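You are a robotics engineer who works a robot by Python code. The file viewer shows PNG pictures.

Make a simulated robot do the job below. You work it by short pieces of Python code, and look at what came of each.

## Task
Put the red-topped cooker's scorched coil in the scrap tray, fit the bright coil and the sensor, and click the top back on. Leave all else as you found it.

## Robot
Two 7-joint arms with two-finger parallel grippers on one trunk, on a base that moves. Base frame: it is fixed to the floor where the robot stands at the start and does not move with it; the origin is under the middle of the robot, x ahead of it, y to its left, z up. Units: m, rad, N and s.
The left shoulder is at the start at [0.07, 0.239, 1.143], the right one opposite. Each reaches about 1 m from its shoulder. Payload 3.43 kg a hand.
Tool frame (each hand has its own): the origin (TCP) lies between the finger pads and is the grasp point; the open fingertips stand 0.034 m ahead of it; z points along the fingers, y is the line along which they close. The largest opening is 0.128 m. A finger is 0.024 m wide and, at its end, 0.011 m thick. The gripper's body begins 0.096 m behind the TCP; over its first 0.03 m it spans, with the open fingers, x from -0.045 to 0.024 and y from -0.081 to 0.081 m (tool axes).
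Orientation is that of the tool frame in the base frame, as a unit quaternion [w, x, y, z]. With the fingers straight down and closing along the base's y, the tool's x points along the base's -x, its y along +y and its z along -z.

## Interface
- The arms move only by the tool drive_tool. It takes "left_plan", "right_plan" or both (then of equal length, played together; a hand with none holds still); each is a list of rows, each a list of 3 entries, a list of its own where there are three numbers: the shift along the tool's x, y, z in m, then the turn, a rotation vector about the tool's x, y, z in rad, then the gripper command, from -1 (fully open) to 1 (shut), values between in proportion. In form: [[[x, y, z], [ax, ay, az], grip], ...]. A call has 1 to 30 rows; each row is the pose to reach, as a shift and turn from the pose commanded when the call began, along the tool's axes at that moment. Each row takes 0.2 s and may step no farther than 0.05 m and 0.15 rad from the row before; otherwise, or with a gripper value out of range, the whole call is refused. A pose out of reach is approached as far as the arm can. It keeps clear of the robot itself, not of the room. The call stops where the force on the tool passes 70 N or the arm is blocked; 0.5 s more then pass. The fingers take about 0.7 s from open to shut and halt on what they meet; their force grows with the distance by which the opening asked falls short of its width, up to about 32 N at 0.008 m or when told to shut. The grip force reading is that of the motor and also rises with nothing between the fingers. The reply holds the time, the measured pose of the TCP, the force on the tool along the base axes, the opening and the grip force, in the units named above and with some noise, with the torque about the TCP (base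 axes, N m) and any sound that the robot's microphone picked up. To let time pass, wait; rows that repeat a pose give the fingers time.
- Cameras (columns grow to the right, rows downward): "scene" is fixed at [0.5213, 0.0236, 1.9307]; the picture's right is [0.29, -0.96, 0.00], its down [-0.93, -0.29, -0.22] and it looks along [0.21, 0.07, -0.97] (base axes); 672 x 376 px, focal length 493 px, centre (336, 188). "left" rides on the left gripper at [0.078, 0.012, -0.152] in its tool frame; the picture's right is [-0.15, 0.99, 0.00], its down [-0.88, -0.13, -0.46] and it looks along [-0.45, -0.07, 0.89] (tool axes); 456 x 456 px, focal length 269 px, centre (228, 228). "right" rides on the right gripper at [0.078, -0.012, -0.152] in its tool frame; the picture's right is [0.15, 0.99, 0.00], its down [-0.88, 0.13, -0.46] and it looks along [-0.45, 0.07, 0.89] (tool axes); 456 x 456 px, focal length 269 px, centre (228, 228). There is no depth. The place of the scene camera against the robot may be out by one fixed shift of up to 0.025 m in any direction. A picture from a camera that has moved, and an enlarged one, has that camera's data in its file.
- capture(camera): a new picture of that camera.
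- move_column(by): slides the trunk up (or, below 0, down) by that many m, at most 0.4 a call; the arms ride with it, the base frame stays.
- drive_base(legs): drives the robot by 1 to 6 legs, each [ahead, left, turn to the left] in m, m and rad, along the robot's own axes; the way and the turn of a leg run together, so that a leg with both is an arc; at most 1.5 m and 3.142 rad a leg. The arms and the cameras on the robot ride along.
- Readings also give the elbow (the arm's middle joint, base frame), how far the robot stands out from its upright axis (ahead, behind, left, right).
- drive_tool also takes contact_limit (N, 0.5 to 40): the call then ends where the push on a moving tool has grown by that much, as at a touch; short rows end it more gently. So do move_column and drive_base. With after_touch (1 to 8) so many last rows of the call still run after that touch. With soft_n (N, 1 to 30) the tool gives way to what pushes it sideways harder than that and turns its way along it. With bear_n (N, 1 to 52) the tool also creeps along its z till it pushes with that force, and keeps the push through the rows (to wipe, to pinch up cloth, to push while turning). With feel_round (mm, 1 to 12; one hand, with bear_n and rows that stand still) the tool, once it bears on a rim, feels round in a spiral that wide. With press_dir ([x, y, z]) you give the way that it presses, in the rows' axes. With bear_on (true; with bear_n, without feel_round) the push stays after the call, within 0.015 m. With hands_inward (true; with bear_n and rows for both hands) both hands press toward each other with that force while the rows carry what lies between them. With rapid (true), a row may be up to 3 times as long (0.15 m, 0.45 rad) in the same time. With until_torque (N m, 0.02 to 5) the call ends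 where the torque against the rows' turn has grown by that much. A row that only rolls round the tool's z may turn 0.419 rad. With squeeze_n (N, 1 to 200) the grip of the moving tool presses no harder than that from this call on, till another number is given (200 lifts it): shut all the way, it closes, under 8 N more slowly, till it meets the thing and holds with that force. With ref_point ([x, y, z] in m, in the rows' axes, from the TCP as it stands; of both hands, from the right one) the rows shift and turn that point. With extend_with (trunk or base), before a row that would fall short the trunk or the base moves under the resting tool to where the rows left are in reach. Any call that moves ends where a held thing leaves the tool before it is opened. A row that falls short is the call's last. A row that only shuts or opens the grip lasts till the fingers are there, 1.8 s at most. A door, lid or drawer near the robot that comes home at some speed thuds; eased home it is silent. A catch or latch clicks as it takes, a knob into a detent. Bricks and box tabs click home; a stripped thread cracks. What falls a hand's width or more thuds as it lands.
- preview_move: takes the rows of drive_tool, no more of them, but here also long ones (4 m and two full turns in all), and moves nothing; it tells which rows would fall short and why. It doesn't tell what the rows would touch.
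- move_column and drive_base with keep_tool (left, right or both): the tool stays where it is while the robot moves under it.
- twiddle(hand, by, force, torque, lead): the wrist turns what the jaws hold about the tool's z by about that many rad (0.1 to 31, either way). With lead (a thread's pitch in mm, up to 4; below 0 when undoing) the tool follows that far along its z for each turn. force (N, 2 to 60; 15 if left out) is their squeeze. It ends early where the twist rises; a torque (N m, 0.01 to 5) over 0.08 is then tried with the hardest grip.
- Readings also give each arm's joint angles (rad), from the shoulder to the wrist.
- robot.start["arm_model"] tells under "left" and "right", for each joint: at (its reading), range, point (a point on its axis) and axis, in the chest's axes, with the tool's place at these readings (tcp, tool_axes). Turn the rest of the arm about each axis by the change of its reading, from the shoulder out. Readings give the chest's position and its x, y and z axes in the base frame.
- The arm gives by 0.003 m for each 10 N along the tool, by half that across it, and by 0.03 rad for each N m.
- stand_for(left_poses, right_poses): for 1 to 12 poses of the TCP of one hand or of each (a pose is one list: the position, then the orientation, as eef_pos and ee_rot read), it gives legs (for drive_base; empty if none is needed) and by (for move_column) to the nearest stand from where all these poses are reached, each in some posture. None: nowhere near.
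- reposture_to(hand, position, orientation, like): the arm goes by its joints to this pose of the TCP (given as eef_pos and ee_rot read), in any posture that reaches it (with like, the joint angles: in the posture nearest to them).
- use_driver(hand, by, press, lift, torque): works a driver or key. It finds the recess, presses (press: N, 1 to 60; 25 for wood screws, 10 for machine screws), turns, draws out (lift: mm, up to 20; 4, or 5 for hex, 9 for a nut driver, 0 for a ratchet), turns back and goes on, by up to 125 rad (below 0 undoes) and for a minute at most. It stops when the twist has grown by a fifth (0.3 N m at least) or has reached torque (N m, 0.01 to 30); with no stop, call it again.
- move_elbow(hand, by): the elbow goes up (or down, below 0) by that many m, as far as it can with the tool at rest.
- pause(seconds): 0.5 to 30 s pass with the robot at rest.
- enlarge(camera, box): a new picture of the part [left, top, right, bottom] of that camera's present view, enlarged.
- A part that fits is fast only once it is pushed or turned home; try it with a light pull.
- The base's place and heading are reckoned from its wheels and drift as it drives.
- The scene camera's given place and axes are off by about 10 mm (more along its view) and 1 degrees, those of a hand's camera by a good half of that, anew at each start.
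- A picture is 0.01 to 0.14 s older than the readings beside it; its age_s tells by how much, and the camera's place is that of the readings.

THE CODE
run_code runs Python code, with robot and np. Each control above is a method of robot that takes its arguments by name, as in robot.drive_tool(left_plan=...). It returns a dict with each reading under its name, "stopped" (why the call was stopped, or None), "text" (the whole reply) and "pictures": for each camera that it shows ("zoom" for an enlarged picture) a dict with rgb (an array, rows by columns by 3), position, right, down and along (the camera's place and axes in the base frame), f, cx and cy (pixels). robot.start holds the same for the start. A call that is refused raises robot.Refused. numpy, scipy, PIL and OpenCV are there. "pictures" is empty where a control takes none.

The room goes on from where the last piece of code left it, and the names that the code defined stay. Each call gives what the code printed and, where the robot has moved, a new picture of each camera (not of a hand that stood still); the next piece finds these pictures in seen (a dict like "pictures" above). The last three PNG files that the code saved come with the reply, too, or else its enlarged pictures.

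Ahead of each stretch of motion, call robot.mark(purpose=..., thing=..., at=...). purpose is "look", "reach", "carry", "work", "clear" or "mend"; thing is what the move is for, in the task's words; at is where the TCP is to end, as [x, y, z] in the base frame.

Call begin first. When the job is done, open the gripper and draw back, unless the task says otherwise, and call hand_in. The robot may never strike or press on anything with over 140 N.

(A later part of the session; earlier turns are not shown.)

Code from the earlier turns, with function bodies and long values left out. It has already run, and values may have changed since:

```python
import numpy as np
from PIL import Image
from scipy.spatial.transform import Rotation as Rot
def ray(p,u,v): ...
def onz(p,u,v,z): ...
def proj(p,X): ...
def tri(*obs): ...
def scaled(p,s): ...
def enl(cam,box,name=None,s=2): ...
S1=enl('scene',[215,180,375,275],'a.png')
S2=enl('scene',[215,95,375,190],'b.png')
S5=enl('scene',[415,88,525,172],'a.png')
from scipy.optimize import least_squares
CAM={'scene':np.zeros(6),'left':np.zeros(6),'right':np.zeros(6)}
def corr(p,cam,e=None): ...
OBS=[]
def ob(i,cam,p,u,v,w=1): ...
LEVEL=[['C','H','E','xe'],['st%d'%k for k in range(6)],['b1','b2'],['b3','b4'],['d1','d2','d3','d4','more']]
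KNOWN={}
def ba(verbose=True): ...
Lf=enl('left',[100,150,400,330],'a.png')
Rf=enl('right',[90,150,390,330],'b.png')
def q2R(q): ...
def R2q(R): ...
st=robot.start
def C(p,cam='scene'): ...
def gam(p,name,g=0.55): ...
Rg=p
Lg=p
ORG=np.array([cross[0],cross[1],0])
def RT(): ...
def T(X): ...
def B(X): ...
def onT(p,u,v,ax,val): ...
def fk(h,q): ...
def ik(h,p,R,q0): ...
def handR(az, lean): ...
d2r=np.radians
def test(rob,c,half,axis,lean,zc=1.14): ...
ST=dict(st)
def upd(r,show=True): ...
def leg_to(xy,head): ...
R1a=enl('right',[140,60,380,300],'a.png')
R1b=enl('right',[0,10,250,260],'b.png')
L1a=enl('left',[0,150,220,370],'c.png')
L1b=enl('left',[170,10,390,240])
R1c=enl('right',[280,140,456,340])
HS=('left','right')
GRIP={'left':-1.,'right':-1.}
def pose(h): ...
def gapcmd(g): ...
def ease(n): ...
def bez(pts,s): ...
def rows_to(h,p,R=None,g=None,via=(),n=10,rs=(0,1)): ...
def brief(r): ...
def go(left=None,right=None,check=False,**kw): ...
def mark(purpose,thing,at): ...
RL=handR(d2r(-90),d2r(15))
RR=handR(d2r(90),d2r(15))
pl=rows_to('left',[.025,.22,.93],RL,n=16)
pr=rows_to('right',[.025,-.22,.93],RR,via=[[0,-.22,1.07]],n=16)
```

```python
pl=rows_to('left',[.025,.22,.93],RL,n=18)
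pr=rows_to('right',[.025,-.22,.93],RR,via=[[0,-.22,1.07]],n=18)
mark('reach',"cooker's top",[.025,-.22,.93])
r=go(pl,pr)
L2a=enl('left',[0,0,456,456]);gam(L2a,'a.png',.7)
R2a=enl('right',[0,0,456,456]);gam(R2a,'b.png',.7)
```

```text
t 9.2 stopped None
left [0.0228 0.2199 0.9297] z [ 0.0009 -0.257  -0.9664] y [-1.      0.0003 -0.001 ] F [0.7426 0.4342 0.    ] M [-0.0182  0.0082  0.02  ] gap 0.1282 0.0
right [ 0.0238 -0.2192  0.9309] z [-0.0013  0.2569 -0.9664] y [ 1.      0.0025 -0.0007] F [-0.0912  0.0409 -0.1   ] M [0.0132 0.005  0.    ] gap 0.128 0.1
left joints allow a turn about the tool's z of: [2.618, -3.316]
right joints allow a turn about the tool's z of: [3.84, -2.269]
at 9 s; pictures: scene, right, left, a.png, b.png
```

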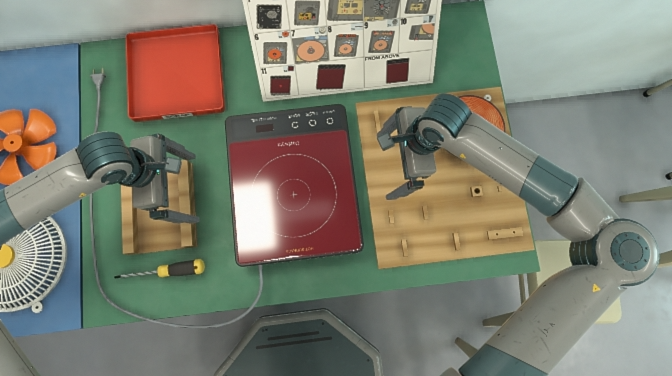

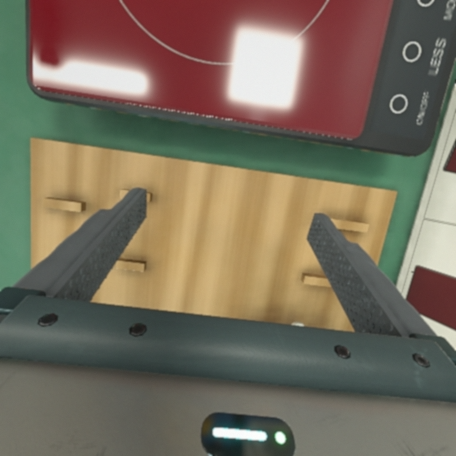

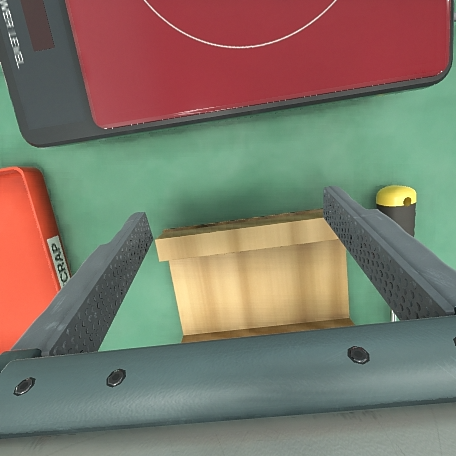

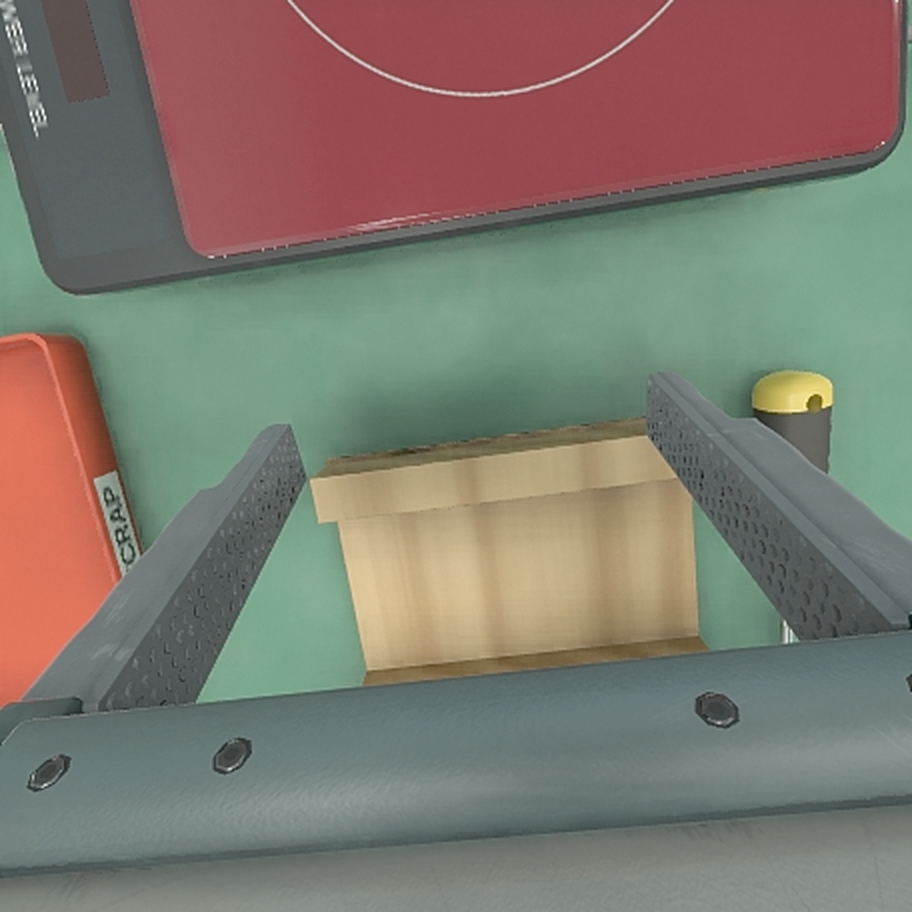

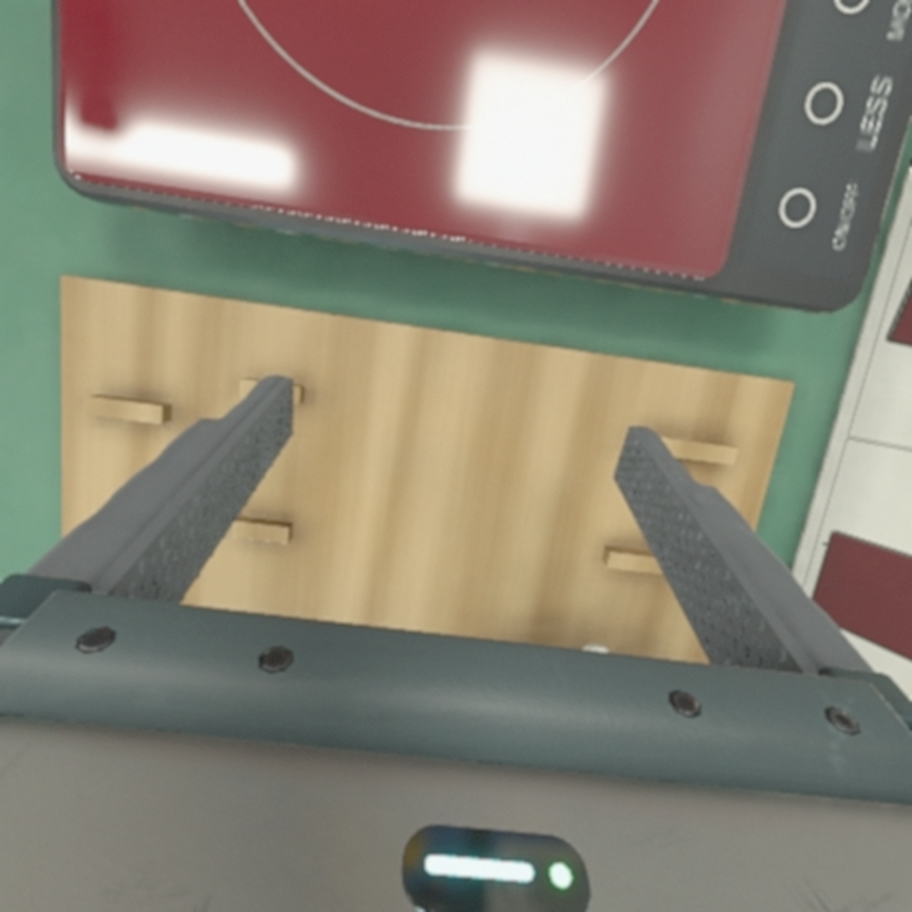

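```python
STAND=1; G={0:np.zeros(3),1:np.zeros(3)}
OBS=[o[:6]+(0,) for o in OBS]
def ob(i,cam,p,u,v,w=1,stand=None): OBS.append((i,cam,{k:p[k] for k in p if k!='rgb'},u,v,w,STAND if stand is None else stand))
PIV=ORG.copy()
def applyG(p,g):
    Rg_=Rot.from_euler('z',g[2]).as_matrix();q=dict(p)
    q['position']=Rg_@(p['position']-PIV)+PIV+[g[0],g[1],0]
    for k in('right','down','along'): q[k]=Rg_@p[k]
    return q
def C(p,cam='scene',stand=None):
    q=corr(p,cam)
    return q if cam=='scene' else applyG(q,G[STAND if stand is None else stand])
def ba(show=None):
    ids=sorted({o[0] for o in OBS if sum(a[0]==o[0] for a in OBS)>1 or o[0] in KNOWN}); cams=list(CAM);gs=[k for k in G if k!=1];n0=18+3*len(gs)
    O=[o for o in OBS if o[0] in ids]
    X0=[]
    for i in ids:
        oo=[(C(o[2],o[1],o[6]),o[3],o[4]) for o in O if o[0]==i]
        X0.append(KNOWN[i][0] if i in KNOWN else tri(*oo)[0])
    Ms=[]
    for o in O:
        U,_,Vt=np.linalg.svd(np.array([o[2]['right'],o[2]['down'],o[2]['along']]).T);Ms.append(U@Vt)
    Ms=np.array(Ms);pos=np.array([o[2]['position'] for o in O]);ci=np.array([cams.index(o[1]) for o in O]);pi=np.array([ids.index(o[0]) for o in O])
    gi=np.array([len(gs) if(o[1]=='scene' or o[6]==1) else gs.index(o[6]) for o in O])
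    uv=np.array([[(o[3]-o[2]['cx'])/o[2]['f'],(o[4]-o[2]['cy'])/o[2]['f']] for o in O]);W=np.array([(493/.2 if o[1]=='scene' else 269/.4)*o[5] for o in O])
    def res(x):
        e=x[:18].reshape(3,6);g=np.r_[x[18:n0],0,0,0].reshape(-1,3);X=x[n0:].reshape(-1,3)
        d=X[pi]-PIV-np.c_[g[gi,:2],np.zeros(len(O))]
        d=Rot.from_rotvec(np.outer(-g[gi,2],[0,0,1])).apply(d)+PIV-pos
        d=np.einsum('nji,nj->ni',Ms,d)-e[ci,:3];d=Rot.from_rotvec(-e[ci,3:]).apply(d)
        r=[((d[:,:2]/d[:,2:]-uv)*W[:,None]).ravel(),e[0]/[.018,.018,.022,.015,.015,.015],(e[1:]/[.004,.004,.006,.008,.008,.008]).ravel(),(g[:-1]/[.005,.005,.008]).ravel()]
        for l in LEVEL:
            z=X[[ids.index(i) for i in l if i in ids],2]
            if len(z)>1: r.append((z-z.mean())/.0004)
        for i,(Y,s) in KNOWN.items():
            if i in ids: r.append((X[ids.index(i)]-Y)/s)
        return np.concatenate(r)
    s=least_squares(res,np.r_[np.concatenate([CAM[c] for c in cams]+[G[k] for k in gs]),np.ravel(X0)],loss='soft_l1',f_scale=2,x_scale=.001)
    for k,c in enumerate(cams): CAM[c]=s.x[6*k:6*k+6]
    for j,k in enumerate(gs): G[k]=s.x[18+3*j:21+3*j]
    P=dict(zip(ids,s.x[n0:].reshape(-1,3)));sd=np.sqrt(np.diag(np.linalg.inv(s.jac.T@s.jac)))
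    print('cost',s.cost,len(s.fun),CAM,G);print('sd',sd[:n0])
    for k,i in enumerate(ids):
        rr=np.round([np.linalg.norm(s.fun[2*j:2*j+2]) for j,o in enumerate(O) if o[0]==i],1)
        if show is None or i in show or rr.max()>4: print(i,T(P[i]),sd[n0+3*k:n0+3+3*k],rr)
    return P
ob('x','scene',S1,661.5,117.5);ob('less','scene',S2,811,220);ob('on','scene',S2,948,204);ob('e1','scene',S5,339,340);ob('bf','scene',S2,1153,64)
for i,uv in dict(x=(412,481),xe=(416,460),H=(396,115),E=(559,142),C=(315,733),on=(128,790),less=(217,801.5),more=(304,812),d1=(415,811),d2=(503,821),d3=(496,851),d4=(409,841)).items(): ob(i,'right',R1a,*uv)
for i,uv in dict(bc=(528,56),b1=(342,146),b3=(408,372),b4=(207,340),e1=(145,783)).items(): ob(i,'right',R1b,*uv)
for i,uv in dict(st0=(718,51),st1=(784,61),st6=(799,595),st7=(853,601)).items(): ob(i,'right',R1c,*uv)
for i,uv in dict(xe=(361,420),H=(31,202),E=(150,113),C=(555,671),on=(488,807),less=(559,771),more=(632,735),d1=(717,673),d2=(799,634),d3=(821,659),d4=(739,700)).items(): ob(i,'left',L1a,*uv)
for i,uv in dict(st0=(119,392),st1=(182,347),st2=(471,836),st3=(418,866),st4=(488,126),st5=(564,72),st6=(739,693),st7=(801,658)).items(): ob(i,'left',L1b,*uv)
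for i,uv in dict(d2=(109,96),d3=(67,103),st3=(310,478),st2=(318,523)).items(): ob(i,'left',L2a,*uv)
for i,uv in dict(on=(797,207),less=(824,103),bc=(61,276),bf=(794,383),b1=(128,410)).items(): ob(i,'right',R2a,*uv)
LEVEL[0].append('x');LEVEL[1]+=['st6','st7'];LEVEL[4]+=['less','on'];LEVEL.append(['bc','bf'])
P=ba()
S9=enl('scene',[125,140,235,230],'a.png');S10=enl('scene',[350,115,460,205],'b.png')
for h,p,pts in[('left',Lf,[(135,371),(161,455),(681,298),(680,385)]),('right',Rf,[(170,303),(170,385),(684,375),(658,452)])]:
    R=q2R(st[h+'_ee_rot']);t=np.array(st[h+'_eef_pos'])
    for (u,v),y in zip(pts,[-.064,-.064,.064,.064]):
        o,d=ray(corr(p,h),u,v);o=R.T@(o-t);d=R.T@d
        print(h,o+d*(y-o[1])/d[1],o+d*(.034-o[2])/d[2])
```

```text
cost 46.63154750566221 247 {'scene': array([ 0.0013,  0.0147, -0.0035, -0.0101,  0.0014, -0.006 ]), 'left': array([-0.0057, -0.0052,  0.0066,  0.0001,  0.0003, -0.003 ]), 'right': array([-0.0006, -0.0026, -0.0032,  0.0078, -0.0043, -0.0021])} {0: array([-0.0029, -0.0007,  0.0024]), 1: array([0., 0., 0.])}
sd [0.0033 0.0041 0.0034 0.0036 0.0029 0.001  0.001  0.001  0.0027 0.0022
 0.0028 0.0014 0.001  0.001  0.0027 0.0025 0.0021 0.0014 0.0002 0.0002
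 0.001 ]
C [ 0.1081 -0.0229  0.8653] [0.0005 0.0004 0.0025] [1.7 0.4 1.3 2. ]
E [-0.131   0.025   0.8653] [0.0005 0.0004 0.0025] [0.8 0.3 0.4 0.2 0.9]
H [-0.131  -0.0302  0.8653] [0.0005 0.0004 0.0025] [1.4 0.6 0.5 0.7 0.9]
b1 [-0.1478 -0.2375  0.8088] [0.0005 0.0006 0.0028] [1.1 0.4 3.4 2. ]
b2 [-0.1475 -0.3571  0.8089] [0.0007 0.0007 0.0028] [0.7 0.4]
b3 [-0.0738 -0.2165  0.8102] [0.0006 0.0005 0.0031] [0.2 0.4 0.5]
b4 [-0.0736 -0.2962  0.8101] [0.0006 0.0006 0.0031] [0.6 0.7 0.6]
bc [-0.1882 -0.1728  0.7988] [0.0004 0.0005 0.0026] [1.3 0.7 0.5 1.1]
bf [ 0.2151 -0.171   0.7988] [0.0007 0.0005 0.0026] [0.2 0.2]
d1 [0.1453 0.029  0.862 ] [0.0005 0.0004 0.0026] [0.8 0.4 0.7 1.1]
d2 [0.1455 0.069  0.862 ] [0.0005 0.0003 0.0025] [2.4 0.8 1.2 0.8 0.5]
d3 [0.1622 0.0688 0.8621] [0.0005 0.0003 0.0025] [0.9 0.6 1.6 1.8 0.7]
d4 [0.1616 0.0283 0.8624] [0.0005 0.0005 0.0026] [2.8 0.5 0.9 0.8]
e1 [ 0.1265 -0.3423  0.8244] [0.0012 0.0008 0.0038] [0.3 0.4]
less [ 0.1535 -0.0609  0.862 ] [0.0004 0.0004 0.0025] [0.6 0.5 0.6 0.6]
more [ 0.1536 -0.0212  0.8622] [0.0005 0.0004 0.0026] [1.7 0.4 0.3 0.6]
on [ 0.1535 -0.1009  0.862 ] [0.0005 0.0004 0.0026] [1.  0.7 0.3 1. ]
sc [-0.1427 -0.4507  0.8074] [0.001  0.0011 0.0038] [0.2 0.1]
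sh [-0.0372 -0.4232  0.8105] [0.0011 0.0009 0.0038] [0. 0.]
st0 [-0.0898  0.2363  0.8299] [0.0005 0.0004 0.0022] [0.3 1.1 0.6 1.1]
st1 [-0.0896  0.2598  0.8297] [0.0005 0.0004 0.0022] [0.8 0.5 0.4 0.5]
st2 [0.1094 0.2605 0.8298] [0.0005 0.0005 0.0023] [0.3 0.5 1.1 1. ]
st3 [0.1093 0.2368 0.8298] [0.0004 0.0005 0.0023] [1.1 0.3 0.3 0.7]
st4 [-0.0905  0.3663  0.8298] [0.0006 0.0006 0.0023] [1.2 0.6 1.9]
st5 [-0.0902  0.3898  0.8298] [0.0006 0.0006 0.0023] [1.2 0.4 1.3]
st6 [0.1092 0.3669 0.8298] [0.0007 0.0009 0.0023] [0.4 0.2]
st7 [0.1086 0.39   0.8298] [0.0007 0.0009 0.0023] [0.4 0.3]
x [-0.0089 -0.0018  0.8653] [0.0005 0.0005 0.0025] [0.3 0.4]
xe [-0.0172 -0.0017  0.8652] [0.0005 0.0004 0.0025] [0.7 0.  0.4 1.3]
left [ 0.011  -0.064   0.0331] [ 0.0106 -0.0643  0.034 ]
left [-0.012  -0.064   0.0328] [-0.0127 -0.0645  0.034 ]
left [0.0103 0.064  0.0333] [0.0101 0.0642 0.034 ]
left [-0.0115  0.064   0.033 ] [-0.012   0.0643  0.034 ]
right [ 0.0089 -0.064   0.0348] [ 0.0092 -0.0638  0.034 ]
right [-0.0135 -0.064   0.0358] [-0.0126 -0.0635  0.034 ]
right [0.0095 0.064  0.0338] [0.0094 0.0641 0.034 ]
right [-0.0133  0.064   0.0347] [-0.0129  0.0637  0.034 ]
at 9 s; pictures: a.png, b.png
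```

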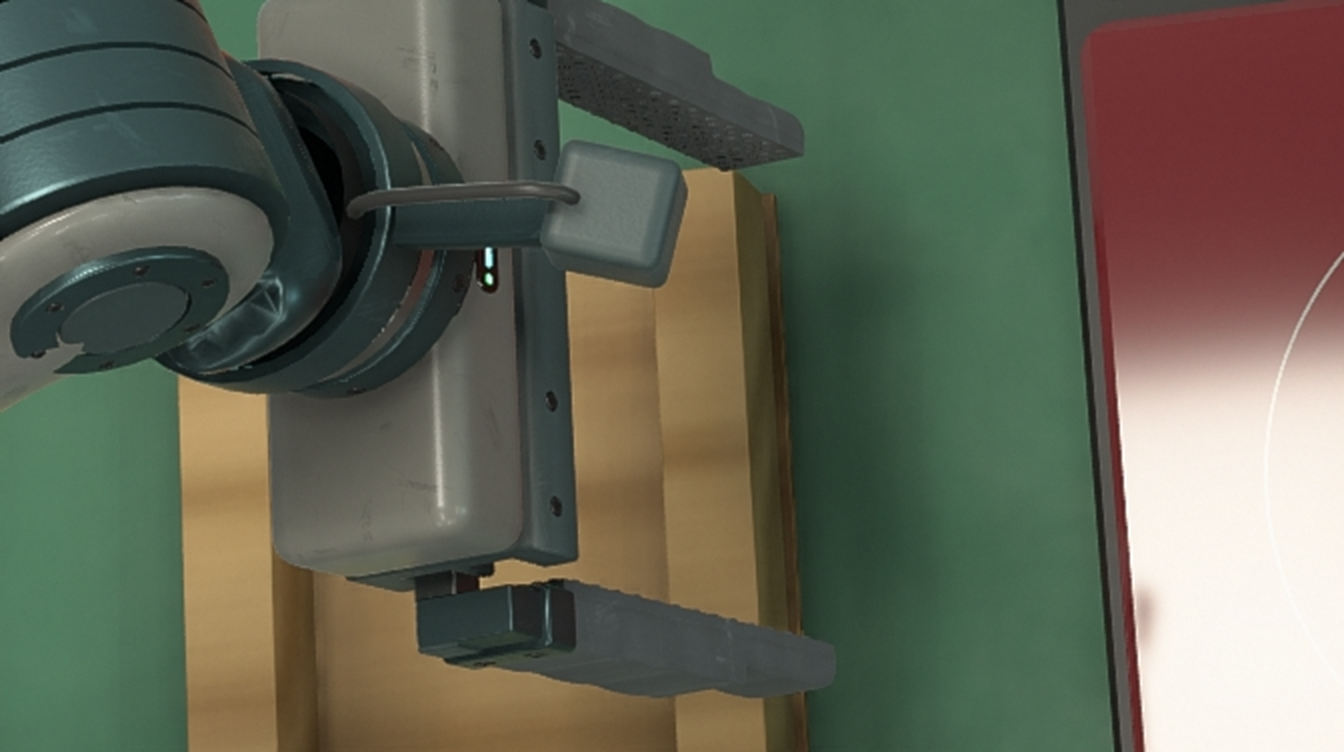

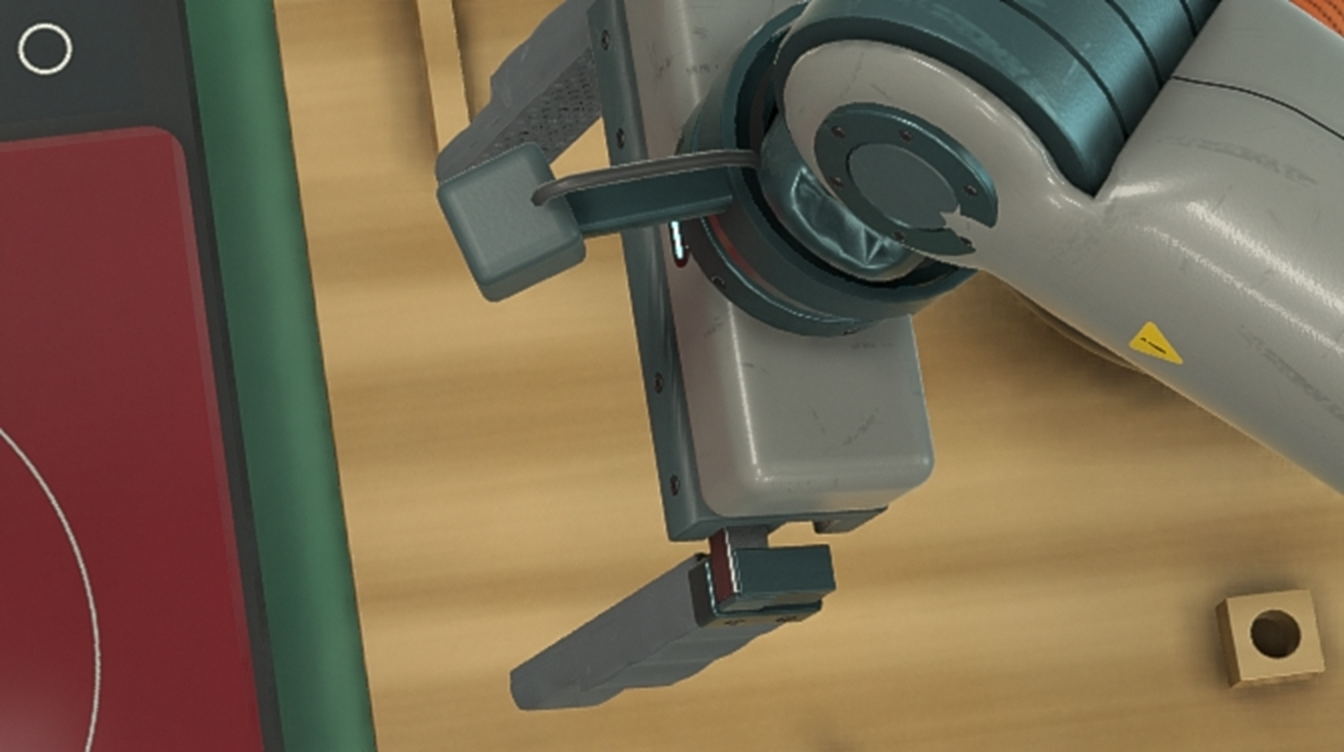

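```python
for h,p0,p,pts in[('left',Lf,L2a,[(135,371),(161,455),(681,298),(680,385)]),('right',Rf,R2a,[(170,303),(170,385),(684,375),(658,452)])]:
    R=q2R(ST[h+'_ee_rot']);t=np.array(ST[h+'_eef_pos'])
    pp=dict(p);pp.update({k:p0[k] for k in('f','cx','cy')})
    for k,((u,v),x,y) in enumerate(zip(pts,[.011,-.0115,.011,-.0115],[-.064,-.064,.064,.064])):
        ob(h+'tip%d'%k,h,pp,u,v);KNOWN[h+'tip%d'%k]=(t+R@[x,y,.034],.0008)
ob('lefttip0','scene',S9,803,153,.5);ob('lefttip1','scene',S9,722,171,.5)
P=ba(['x','on','st0','st6','bc','sh','e1','lefttip0','lefttip1'])
ORG=np.array([*P['x'][:2],0]);ZG=P['x'][2]
zt=ZG-.007
for n,p,uv in[('l1',S1,(199,620)),('l2',S2,(116,220)),('r1',S1,(1216,510)),('r2',S2,(1076,120)),('n1',S1,(260,686)),('n2',S1,(1160,576)),('f1',S2,(170,164)),('f2',S2,(1015,71))]: print(n,onT(C(p),*uv,2,zt))
for uv in[(570,500),(598,500),(643,500),(680,500)]: print(onT(C(Lg,'left',0),*uv,1,.139))
for uv in[(600,515),(600,481),(600,444),(600,393)]: print(onT(C(Rg,'right',0),*uv,0,-.142))
L2b=enl('left',[10,90,110,190]);gam(L2b,'a.png')
R2b=enl('right',[340,100,440,200]);gam(R2b,'b.png')
```

```text
cost 52.0278382583879 291 {'scene': array([ 0.0004,  0.015 , -0.0052, -0.0097,  0.0023, -0.0065]), 'left': array([-0.0054, -0.0055,  0.0058, -0.001 , -0.0005, -0.0036]), 'right': array([-0.0008, -0.0014, -0.0043,  0.0097, -0.0043, -0.0024])} {0: array([-0.0029, -0.0008,  0.0026]), 1: array([0., 0., 0.])}
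sd [0.0029 0.0038 0.0013 0.0033 0.0025 0.0009 0.0007 0.0006 0.0009 0.0016
 0.0022 0.0012 0.0006 0.0006 0.0009 0.0016 0.0015 0.0011 0.0002 0.0002
 0.0009]
bc [-0.1884 -0.1732  0.8   ] [0.0004 0.0004 0.0011] [1.4 0.8 0.5 1.2]
e1 [ 0.1266 -0.3428  0.8252] [0.0012 0.0007 0.0024] [0.3 0.4]
lefttip0 [0.0879 0.2001 0.8999] [0.0005 0.0004 0.0008] [0.2 1.5]
lefttip1 [0.0878 0.2226 0.8943] [0.0004 0.0005 0.0008] [0.5 0.9]
on [ 0.1536 -0.1011  0.8628] [0.0004 0.0004 0.001 ] [1.  0.7 0.3 1. ]
sh [-0.0371 -0.4239  0.8108] [0.0011 0.0008 0.0024] [0.3 0.2]
st0 [-0.09    0.2363  0.8306] [0.0003 0.0004 0.001 ] [0.3 1.1 0.7 1.1]
st6 [0.109  0.3669 0.8305] [0.0006 0.0008 0.0011] [0.4 0.3]
x [-0.009  -0.002   0.8661] [0.0005 0.0004 0.001 ] [0.5 0.6]
l1 [-0.1233  0.1395  0.8591]
l2 [0.1874 0.1407 0.8591]
r1 [-0.1259 -0.1399  0.8591]
r2 [ 0.1858 -0.1392  0.8591]
n1 [-0.143   0.1244  0.8591]
n2 [-0.142  -0.1224  0.8591]
f1 [0.2027 0.124  0.8591]
f2 [ 0.203  -0.1233  0.8591]
[-0.1031  0.139   0.8719]
[-0.1021  0.139   0.8666]
[-0.1003  0.139   0.8579]
[-0.0989  0.139   0.8503]
[-0.142   0.0898  0.8718]
[-0.142   0.0936  0.8658]
[-0.142   0.098   0.8592]
[-0.142   0.1042  0.8497]
at 9 s; pictures: a.png, b.png
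```

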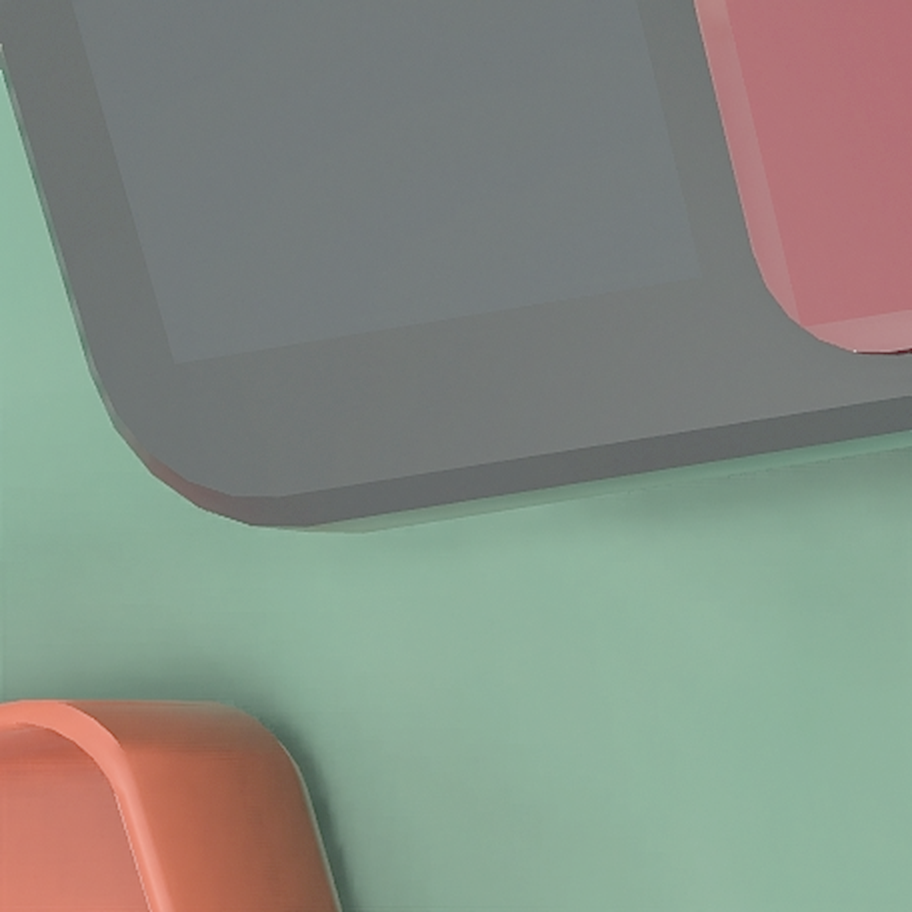

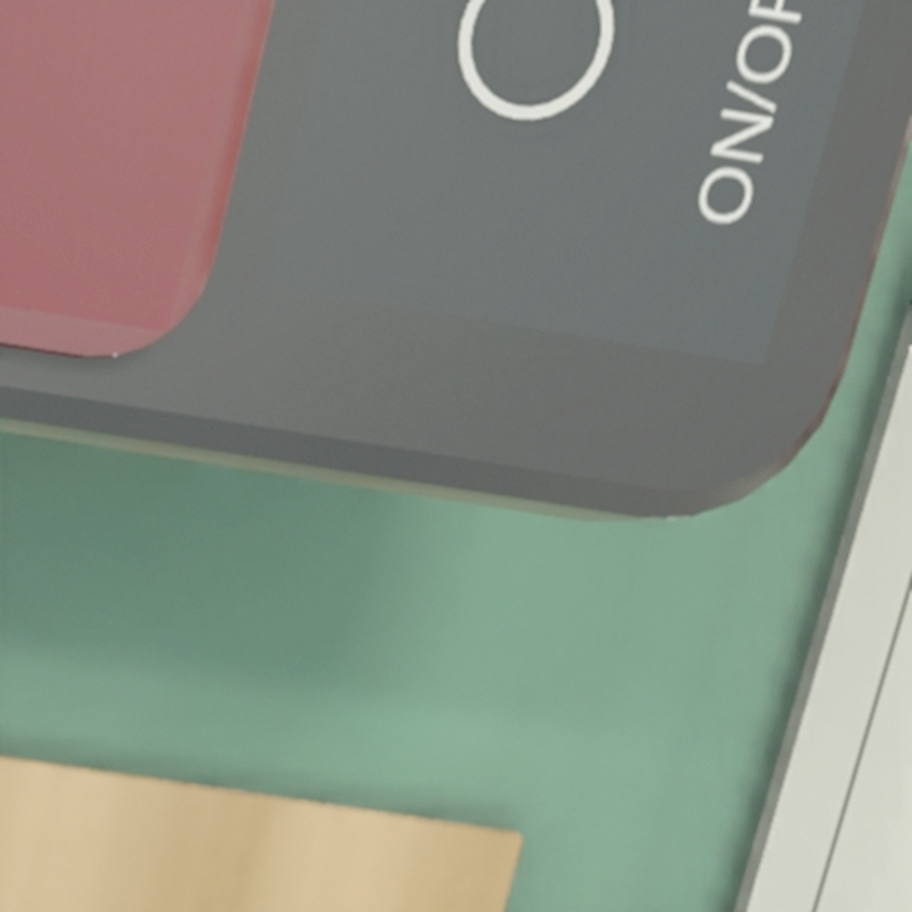

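```python
def mid(): return (pose('left')[0]+pose('right')[0])/2
def pair(path,rots=None,ref=None):
    # path: shifts of the common point (table axes); rots: rotation vectors (table axes)
    rots=[np.zeros(3)]*len(path) if rots is None else rots
    out=[]
    for h in HS:
        R=pose(h)[1]
        out.append([[(R.T@np.array(d,float)).tolist(),(R.T@np.array(w,float)).tolist(),GRIP[h]] for d,w in zip(path,rots)])
    return out
def carry(path,rots=None,F=30,ref=None,**kw):
    l,r_=pair(path,rots);p,R=pose('right');ref=mid() if ref is None else np.array(ref)
    return go(l,r_,hands_inward=True,bear_n=F,ref_point=(R.T@(ref-p)).tolist(),**kw)
mark('reach',"cooker's top",[.027,-.16,.882])
r=go(rows_to('left',[.027,.1625,.882],RL,via=[[.027,.185,.885]],n=6),rows_to('right',[.027,-.1625,.882],RR,via=[[.027,-.185,.885]],n=6))
r=carry([[0,0,0]]*5,F=32)
L3=enl('left',[100,110,380,300]);gam(L3,'a.png',.7)
R3=enl('right',[90,110,370,300]);gam(R3,'b.png',.7)
```

```text
t 10.9 stopped None
left [0.0281 0.163  0.8837] z [-0.0007 -0.258  -0.9661] y [-1.      0.0005  0.0006] F [ 0.2737 -0.1227 -0.7   ] M [-0.0091  0.0041 -0.02  ] gap 0.1282 0.0
right [ 0.0266 -0.1645  0.8804] z [-0.0011  0.2567 -0.9665] y [ 1.      0.0008 -0.0009] F [-0.0786  0.8024  0.7   ] M [ 0.0009 -0.0223 -0.01  ] gap 0.128 0.1
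left joints allow a turn about the tool's z of: [2.618, -3.316]
right joints allow a turn about the tool's z of: [3.665, -2.269]
t 12.1 stopped None
left [0.0289 0.1585 0.8826] z [-0.004  -0.2205 -0.9754] y [-1.      0.0004  0.0041] F [-1.6841 31.4408  0.7   ] M [ 0.8965 -0.0293 -0.13  ] gap 0.1282 0.0
right [ 0.0274 -0.1569  0.8804] z [-0.      0.2296 -0.9733] y [1.     0.0028 0.0006] F [ -1.7863 -27.6929   0.3   ] M [-0.7495 -0.0585  0.2   ] gap 0.128 0.1
left joints allow a turn about the tool's z of: [2.618, -3.316]
right joints allow a turn about the tool's z of: [3.665, -2.269]
at 12 s; pictures: scene, right, left, a.png, b.png
```

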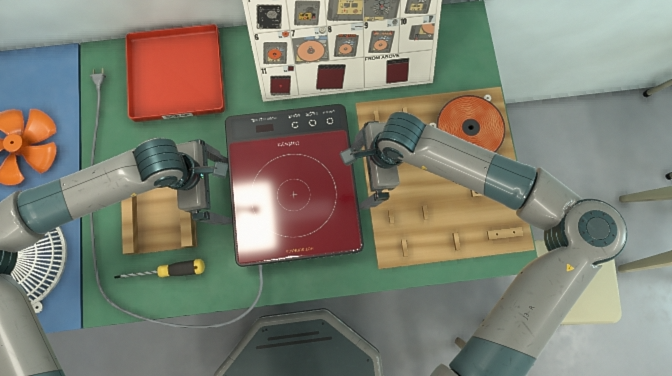

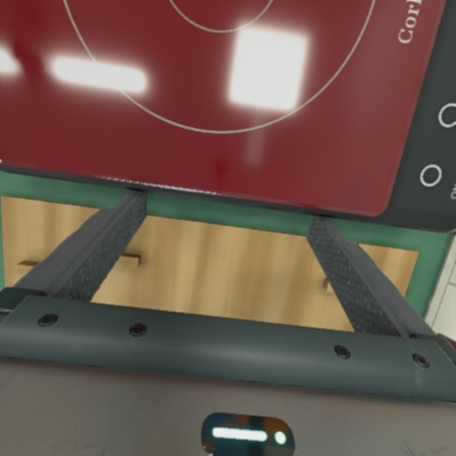

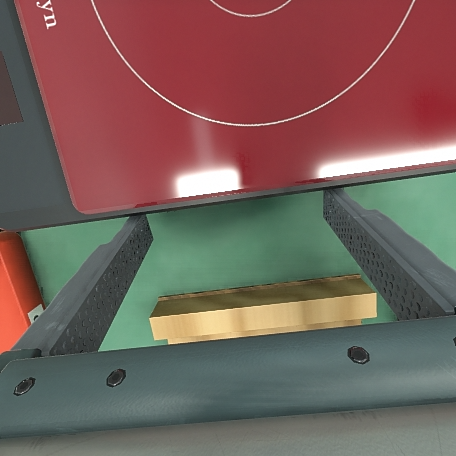

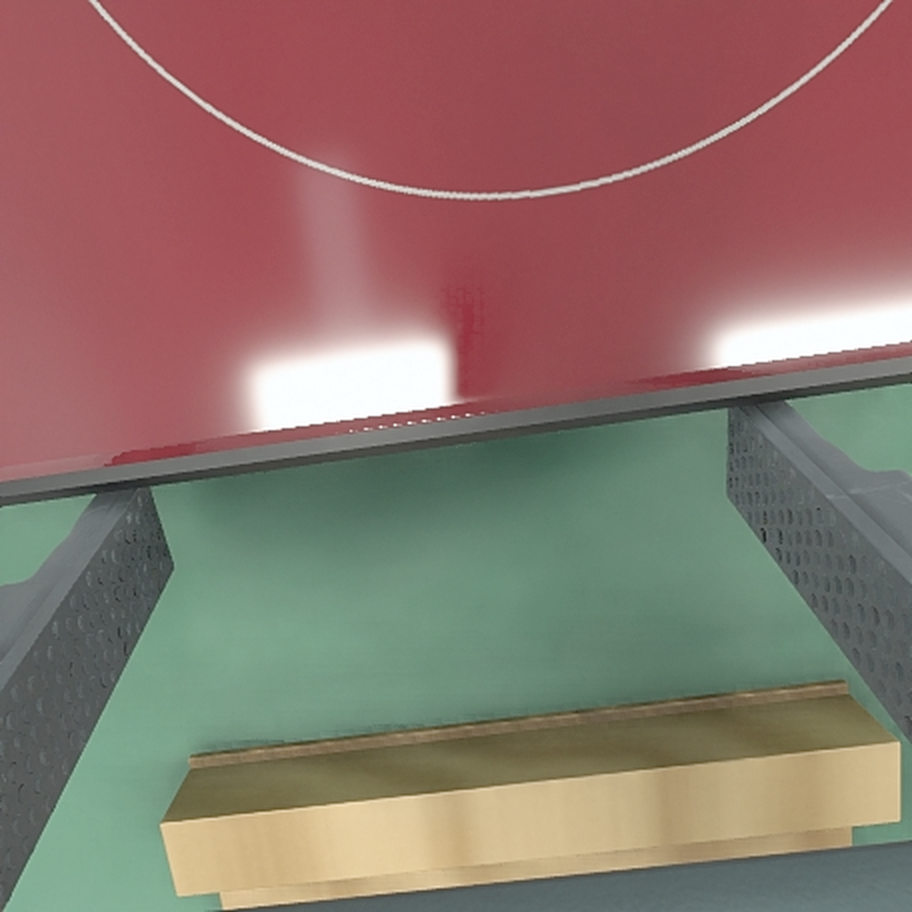

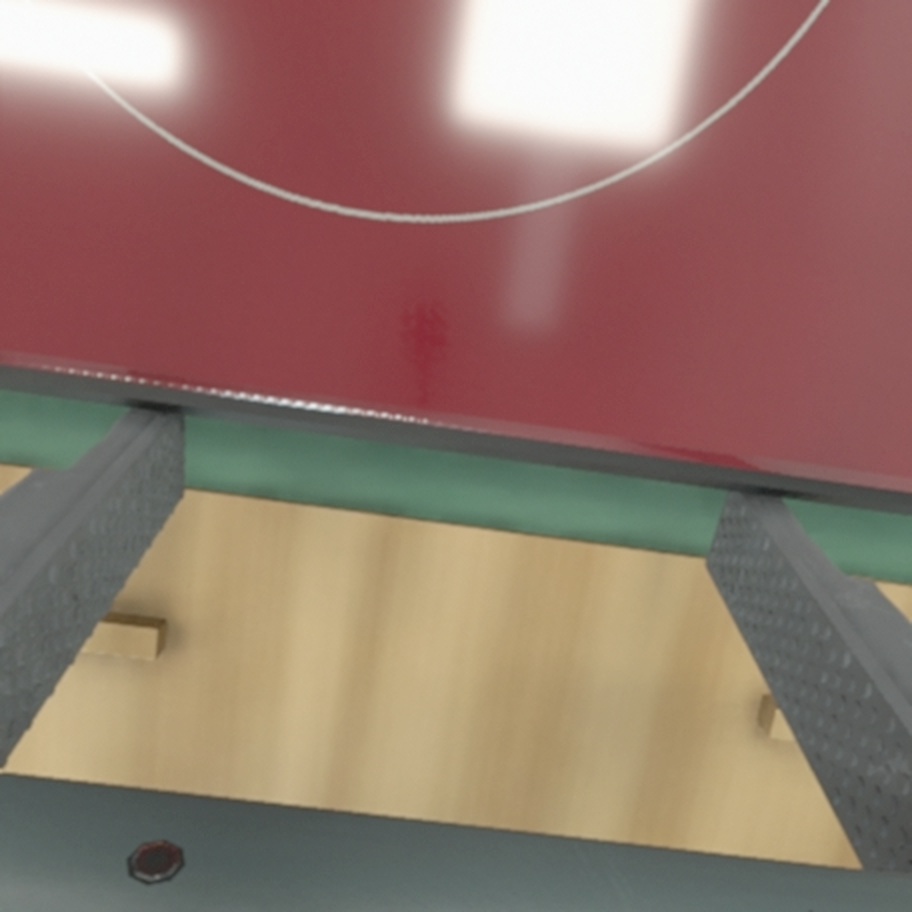

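```python
GRASP_TOP={h:pose(h) for h in HS}
L3f=robot.capture(camera='left')['pictures']['left'];R3f=robot.capture(camera='right')['pictures']['right']
mark('work',"cooker's top",pose('right')[0]+[0,0,.022])
r=carry([[0,0,z] for z in(.002,.004,.006,.009,.012,.015,.019,.022)],F=34)
```

```text
t 14.3 stopped None
left [0.0293 0.1574 0.9037] z [-0.0032 -0.2107 -0.9776] y [-1.     -0.0008  0.0035] F [ 1.0536 33.3915 -3.4   ] M [ 1.0245  0.0119 -0.2   ] gap 0.1282 0.1
right [ 0.0286 -0.1577  0.8992] z [-0.0044  0.2151 -0.9766] y [ 1.      0.0016 -0.0042] F [ -0.0719 -34.3796  -3.8   ] M [-0.9972 -0.0242  0.22  ] gap 0.128 0.0
left joints allow a turn about the tool's z of: [2.618, -3.316]
right joints allow a turn about the tool's z of: [3.665, -2.443]
heard: pop
at 14 s; pictures: scene, right, left
```

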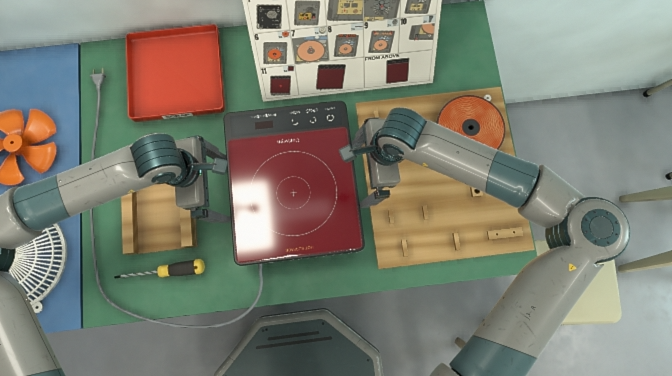

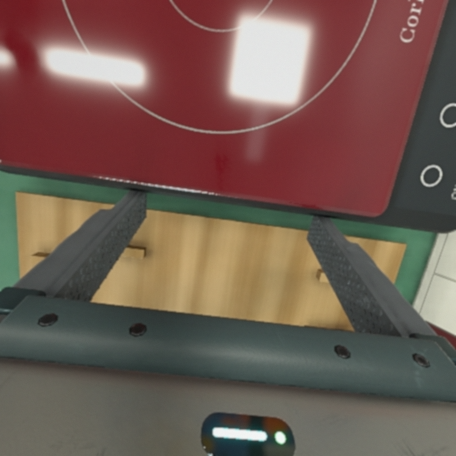

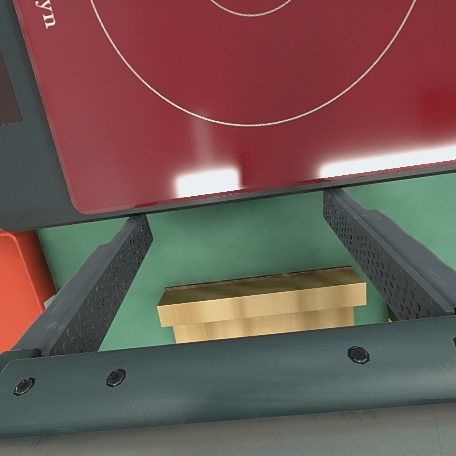

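```python
def curve(pts,n): return [bez([[0,0,0],*pts],s) for s in ease(n)]
end=np.array([-.017,.323,-.02])
path=curve([[0,0,.07],[0,.03,.06],[-.017,.30,.06],[-.017,.323,.06],end],20)
print(np.array(path)[::2])
mark('carry',"cooker's top",pose('right')[0]+end)
r=carry(path,F=30)
```

```text
[[-0.      0.0003  0.0094]
 [-0.0002  0.0054  0.029 ]
 [-0.001   0.0245  0.0448]
 [-0.0031  0.0659  0.0542]
 [-0.0065  0.1282  0.0575]
 [-0.0105  0.199   0.0556]
 [-0.0139  0.2604  0.0482]
 [-0.016   0.3003  0.0343]
 [-0.0168  0.3182  0.0142]
 [-0.017   0.3228 -0.0092]]
t 18.9 stopped None
left [0.0116 0.4292 0.8728] z [-0.0007 -0.258  -0.9661] y [-1.      0.0005  0.0006] F [ 0.579   0.0692 -0.1   ] M [-0.0356 -0.006  -0.01  ] gap 0.1282 0.1
right [0.0126 0.2189 0.8932] z [-0.0013  0.2569 -0.9664] y [ 1.      0.0025 -0.0007] F [-0.4689 -0.5569  0.3   ] M [-0.0182  0.0082  0.01  ] gap 0.128 0.1
left joints allow a turn about the tool's z of: [2.094, -3.84]
right joints allow a turn about the tool's z of: [2.967, -2.793]
at 19 s; pictures: scene, right, left
```

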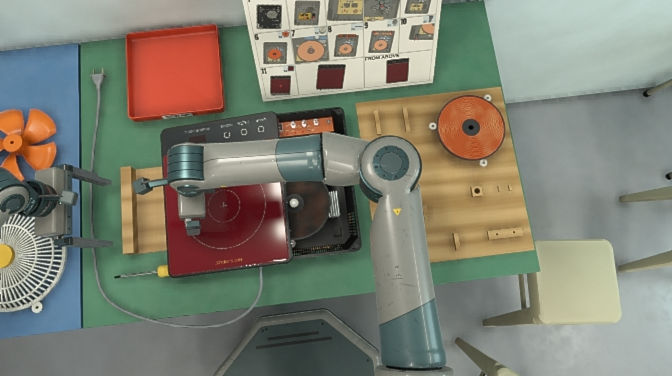

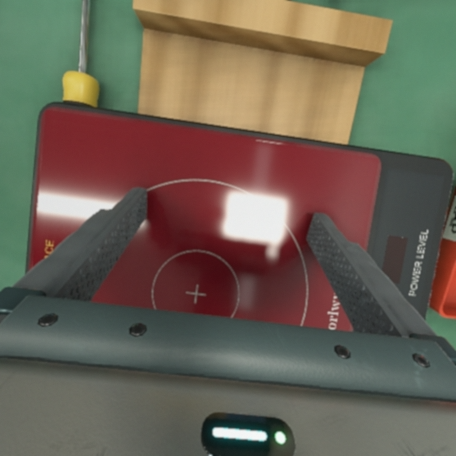

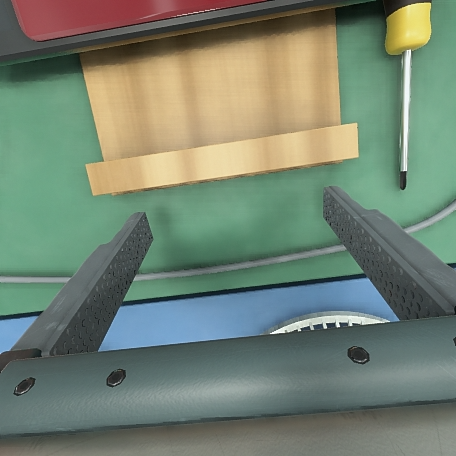

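```python
print(r['text'])
S11=enl('scene',[150,100,380,285]);gam(S11,'a.png',.7)
R4=enl('right',[0,0,456,456]);gam(R4,'b.png',.7)
L4=enl('left',[0,0,200,120]);gam(L4,'c.png',.5)
```

```text
time_s: 18.9
left_eef_pos: [0.5225, 0.5657, 0.8728]
left_ee_rot: [0.071, 0.832, -0.539, 0.109]
left_wrist_force: [0.5, 0.3, -0.1]
left_wrist_torque: [-0.03, -0.02, -0.01]
left_finger_gap: 0.1282
left_grip_force: 0.1
left_joint angles: [1.353, 1.115, -1.389, 1.878, -1.478, 1.408, -0.836]
left_elbow: [0.1639, 0.6944, 1.1036]
right_eef_pos: [0.6095, 0.3742, 0.8932]
right_ee_rot: [-0.109, 0.538, 0.833, 0.07]
right_wrist_force: [-0.2, -0.7, 0.3]
right_wrist_torque: [-0.02, 0.0, 0.01]
right_finger_gap: 0.128
right_grip_force: 0.1
right_joint angles: [1.56, 0.131, -1.606, 1.646, -1.576, 1.274, -0.054]
right_elbow: [0.7232, -0.0118, 1.1361]
left joints allow a turn about the tool's z of: [2.094, -3.84]
right joints allow a turn about the tool's z of: [2.967, -2.793]
trunk travel left (down, up): [-0.623, 0.317]
robot x, y, heading: [0.1559, 0.0232, 0.425]
stands out: [0.637, 0.299, 0.69, 0.319]
chest position: [0.1636, 0.0254, 1.1433]
chest axes: [[0.9107, 0.4131, -0.0043], [-0.4131, 0.9107, -0.0019], [0.0031, 0.0035, 1.0]]
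at 19 s; pictures: a.png, b.png, c.png
```

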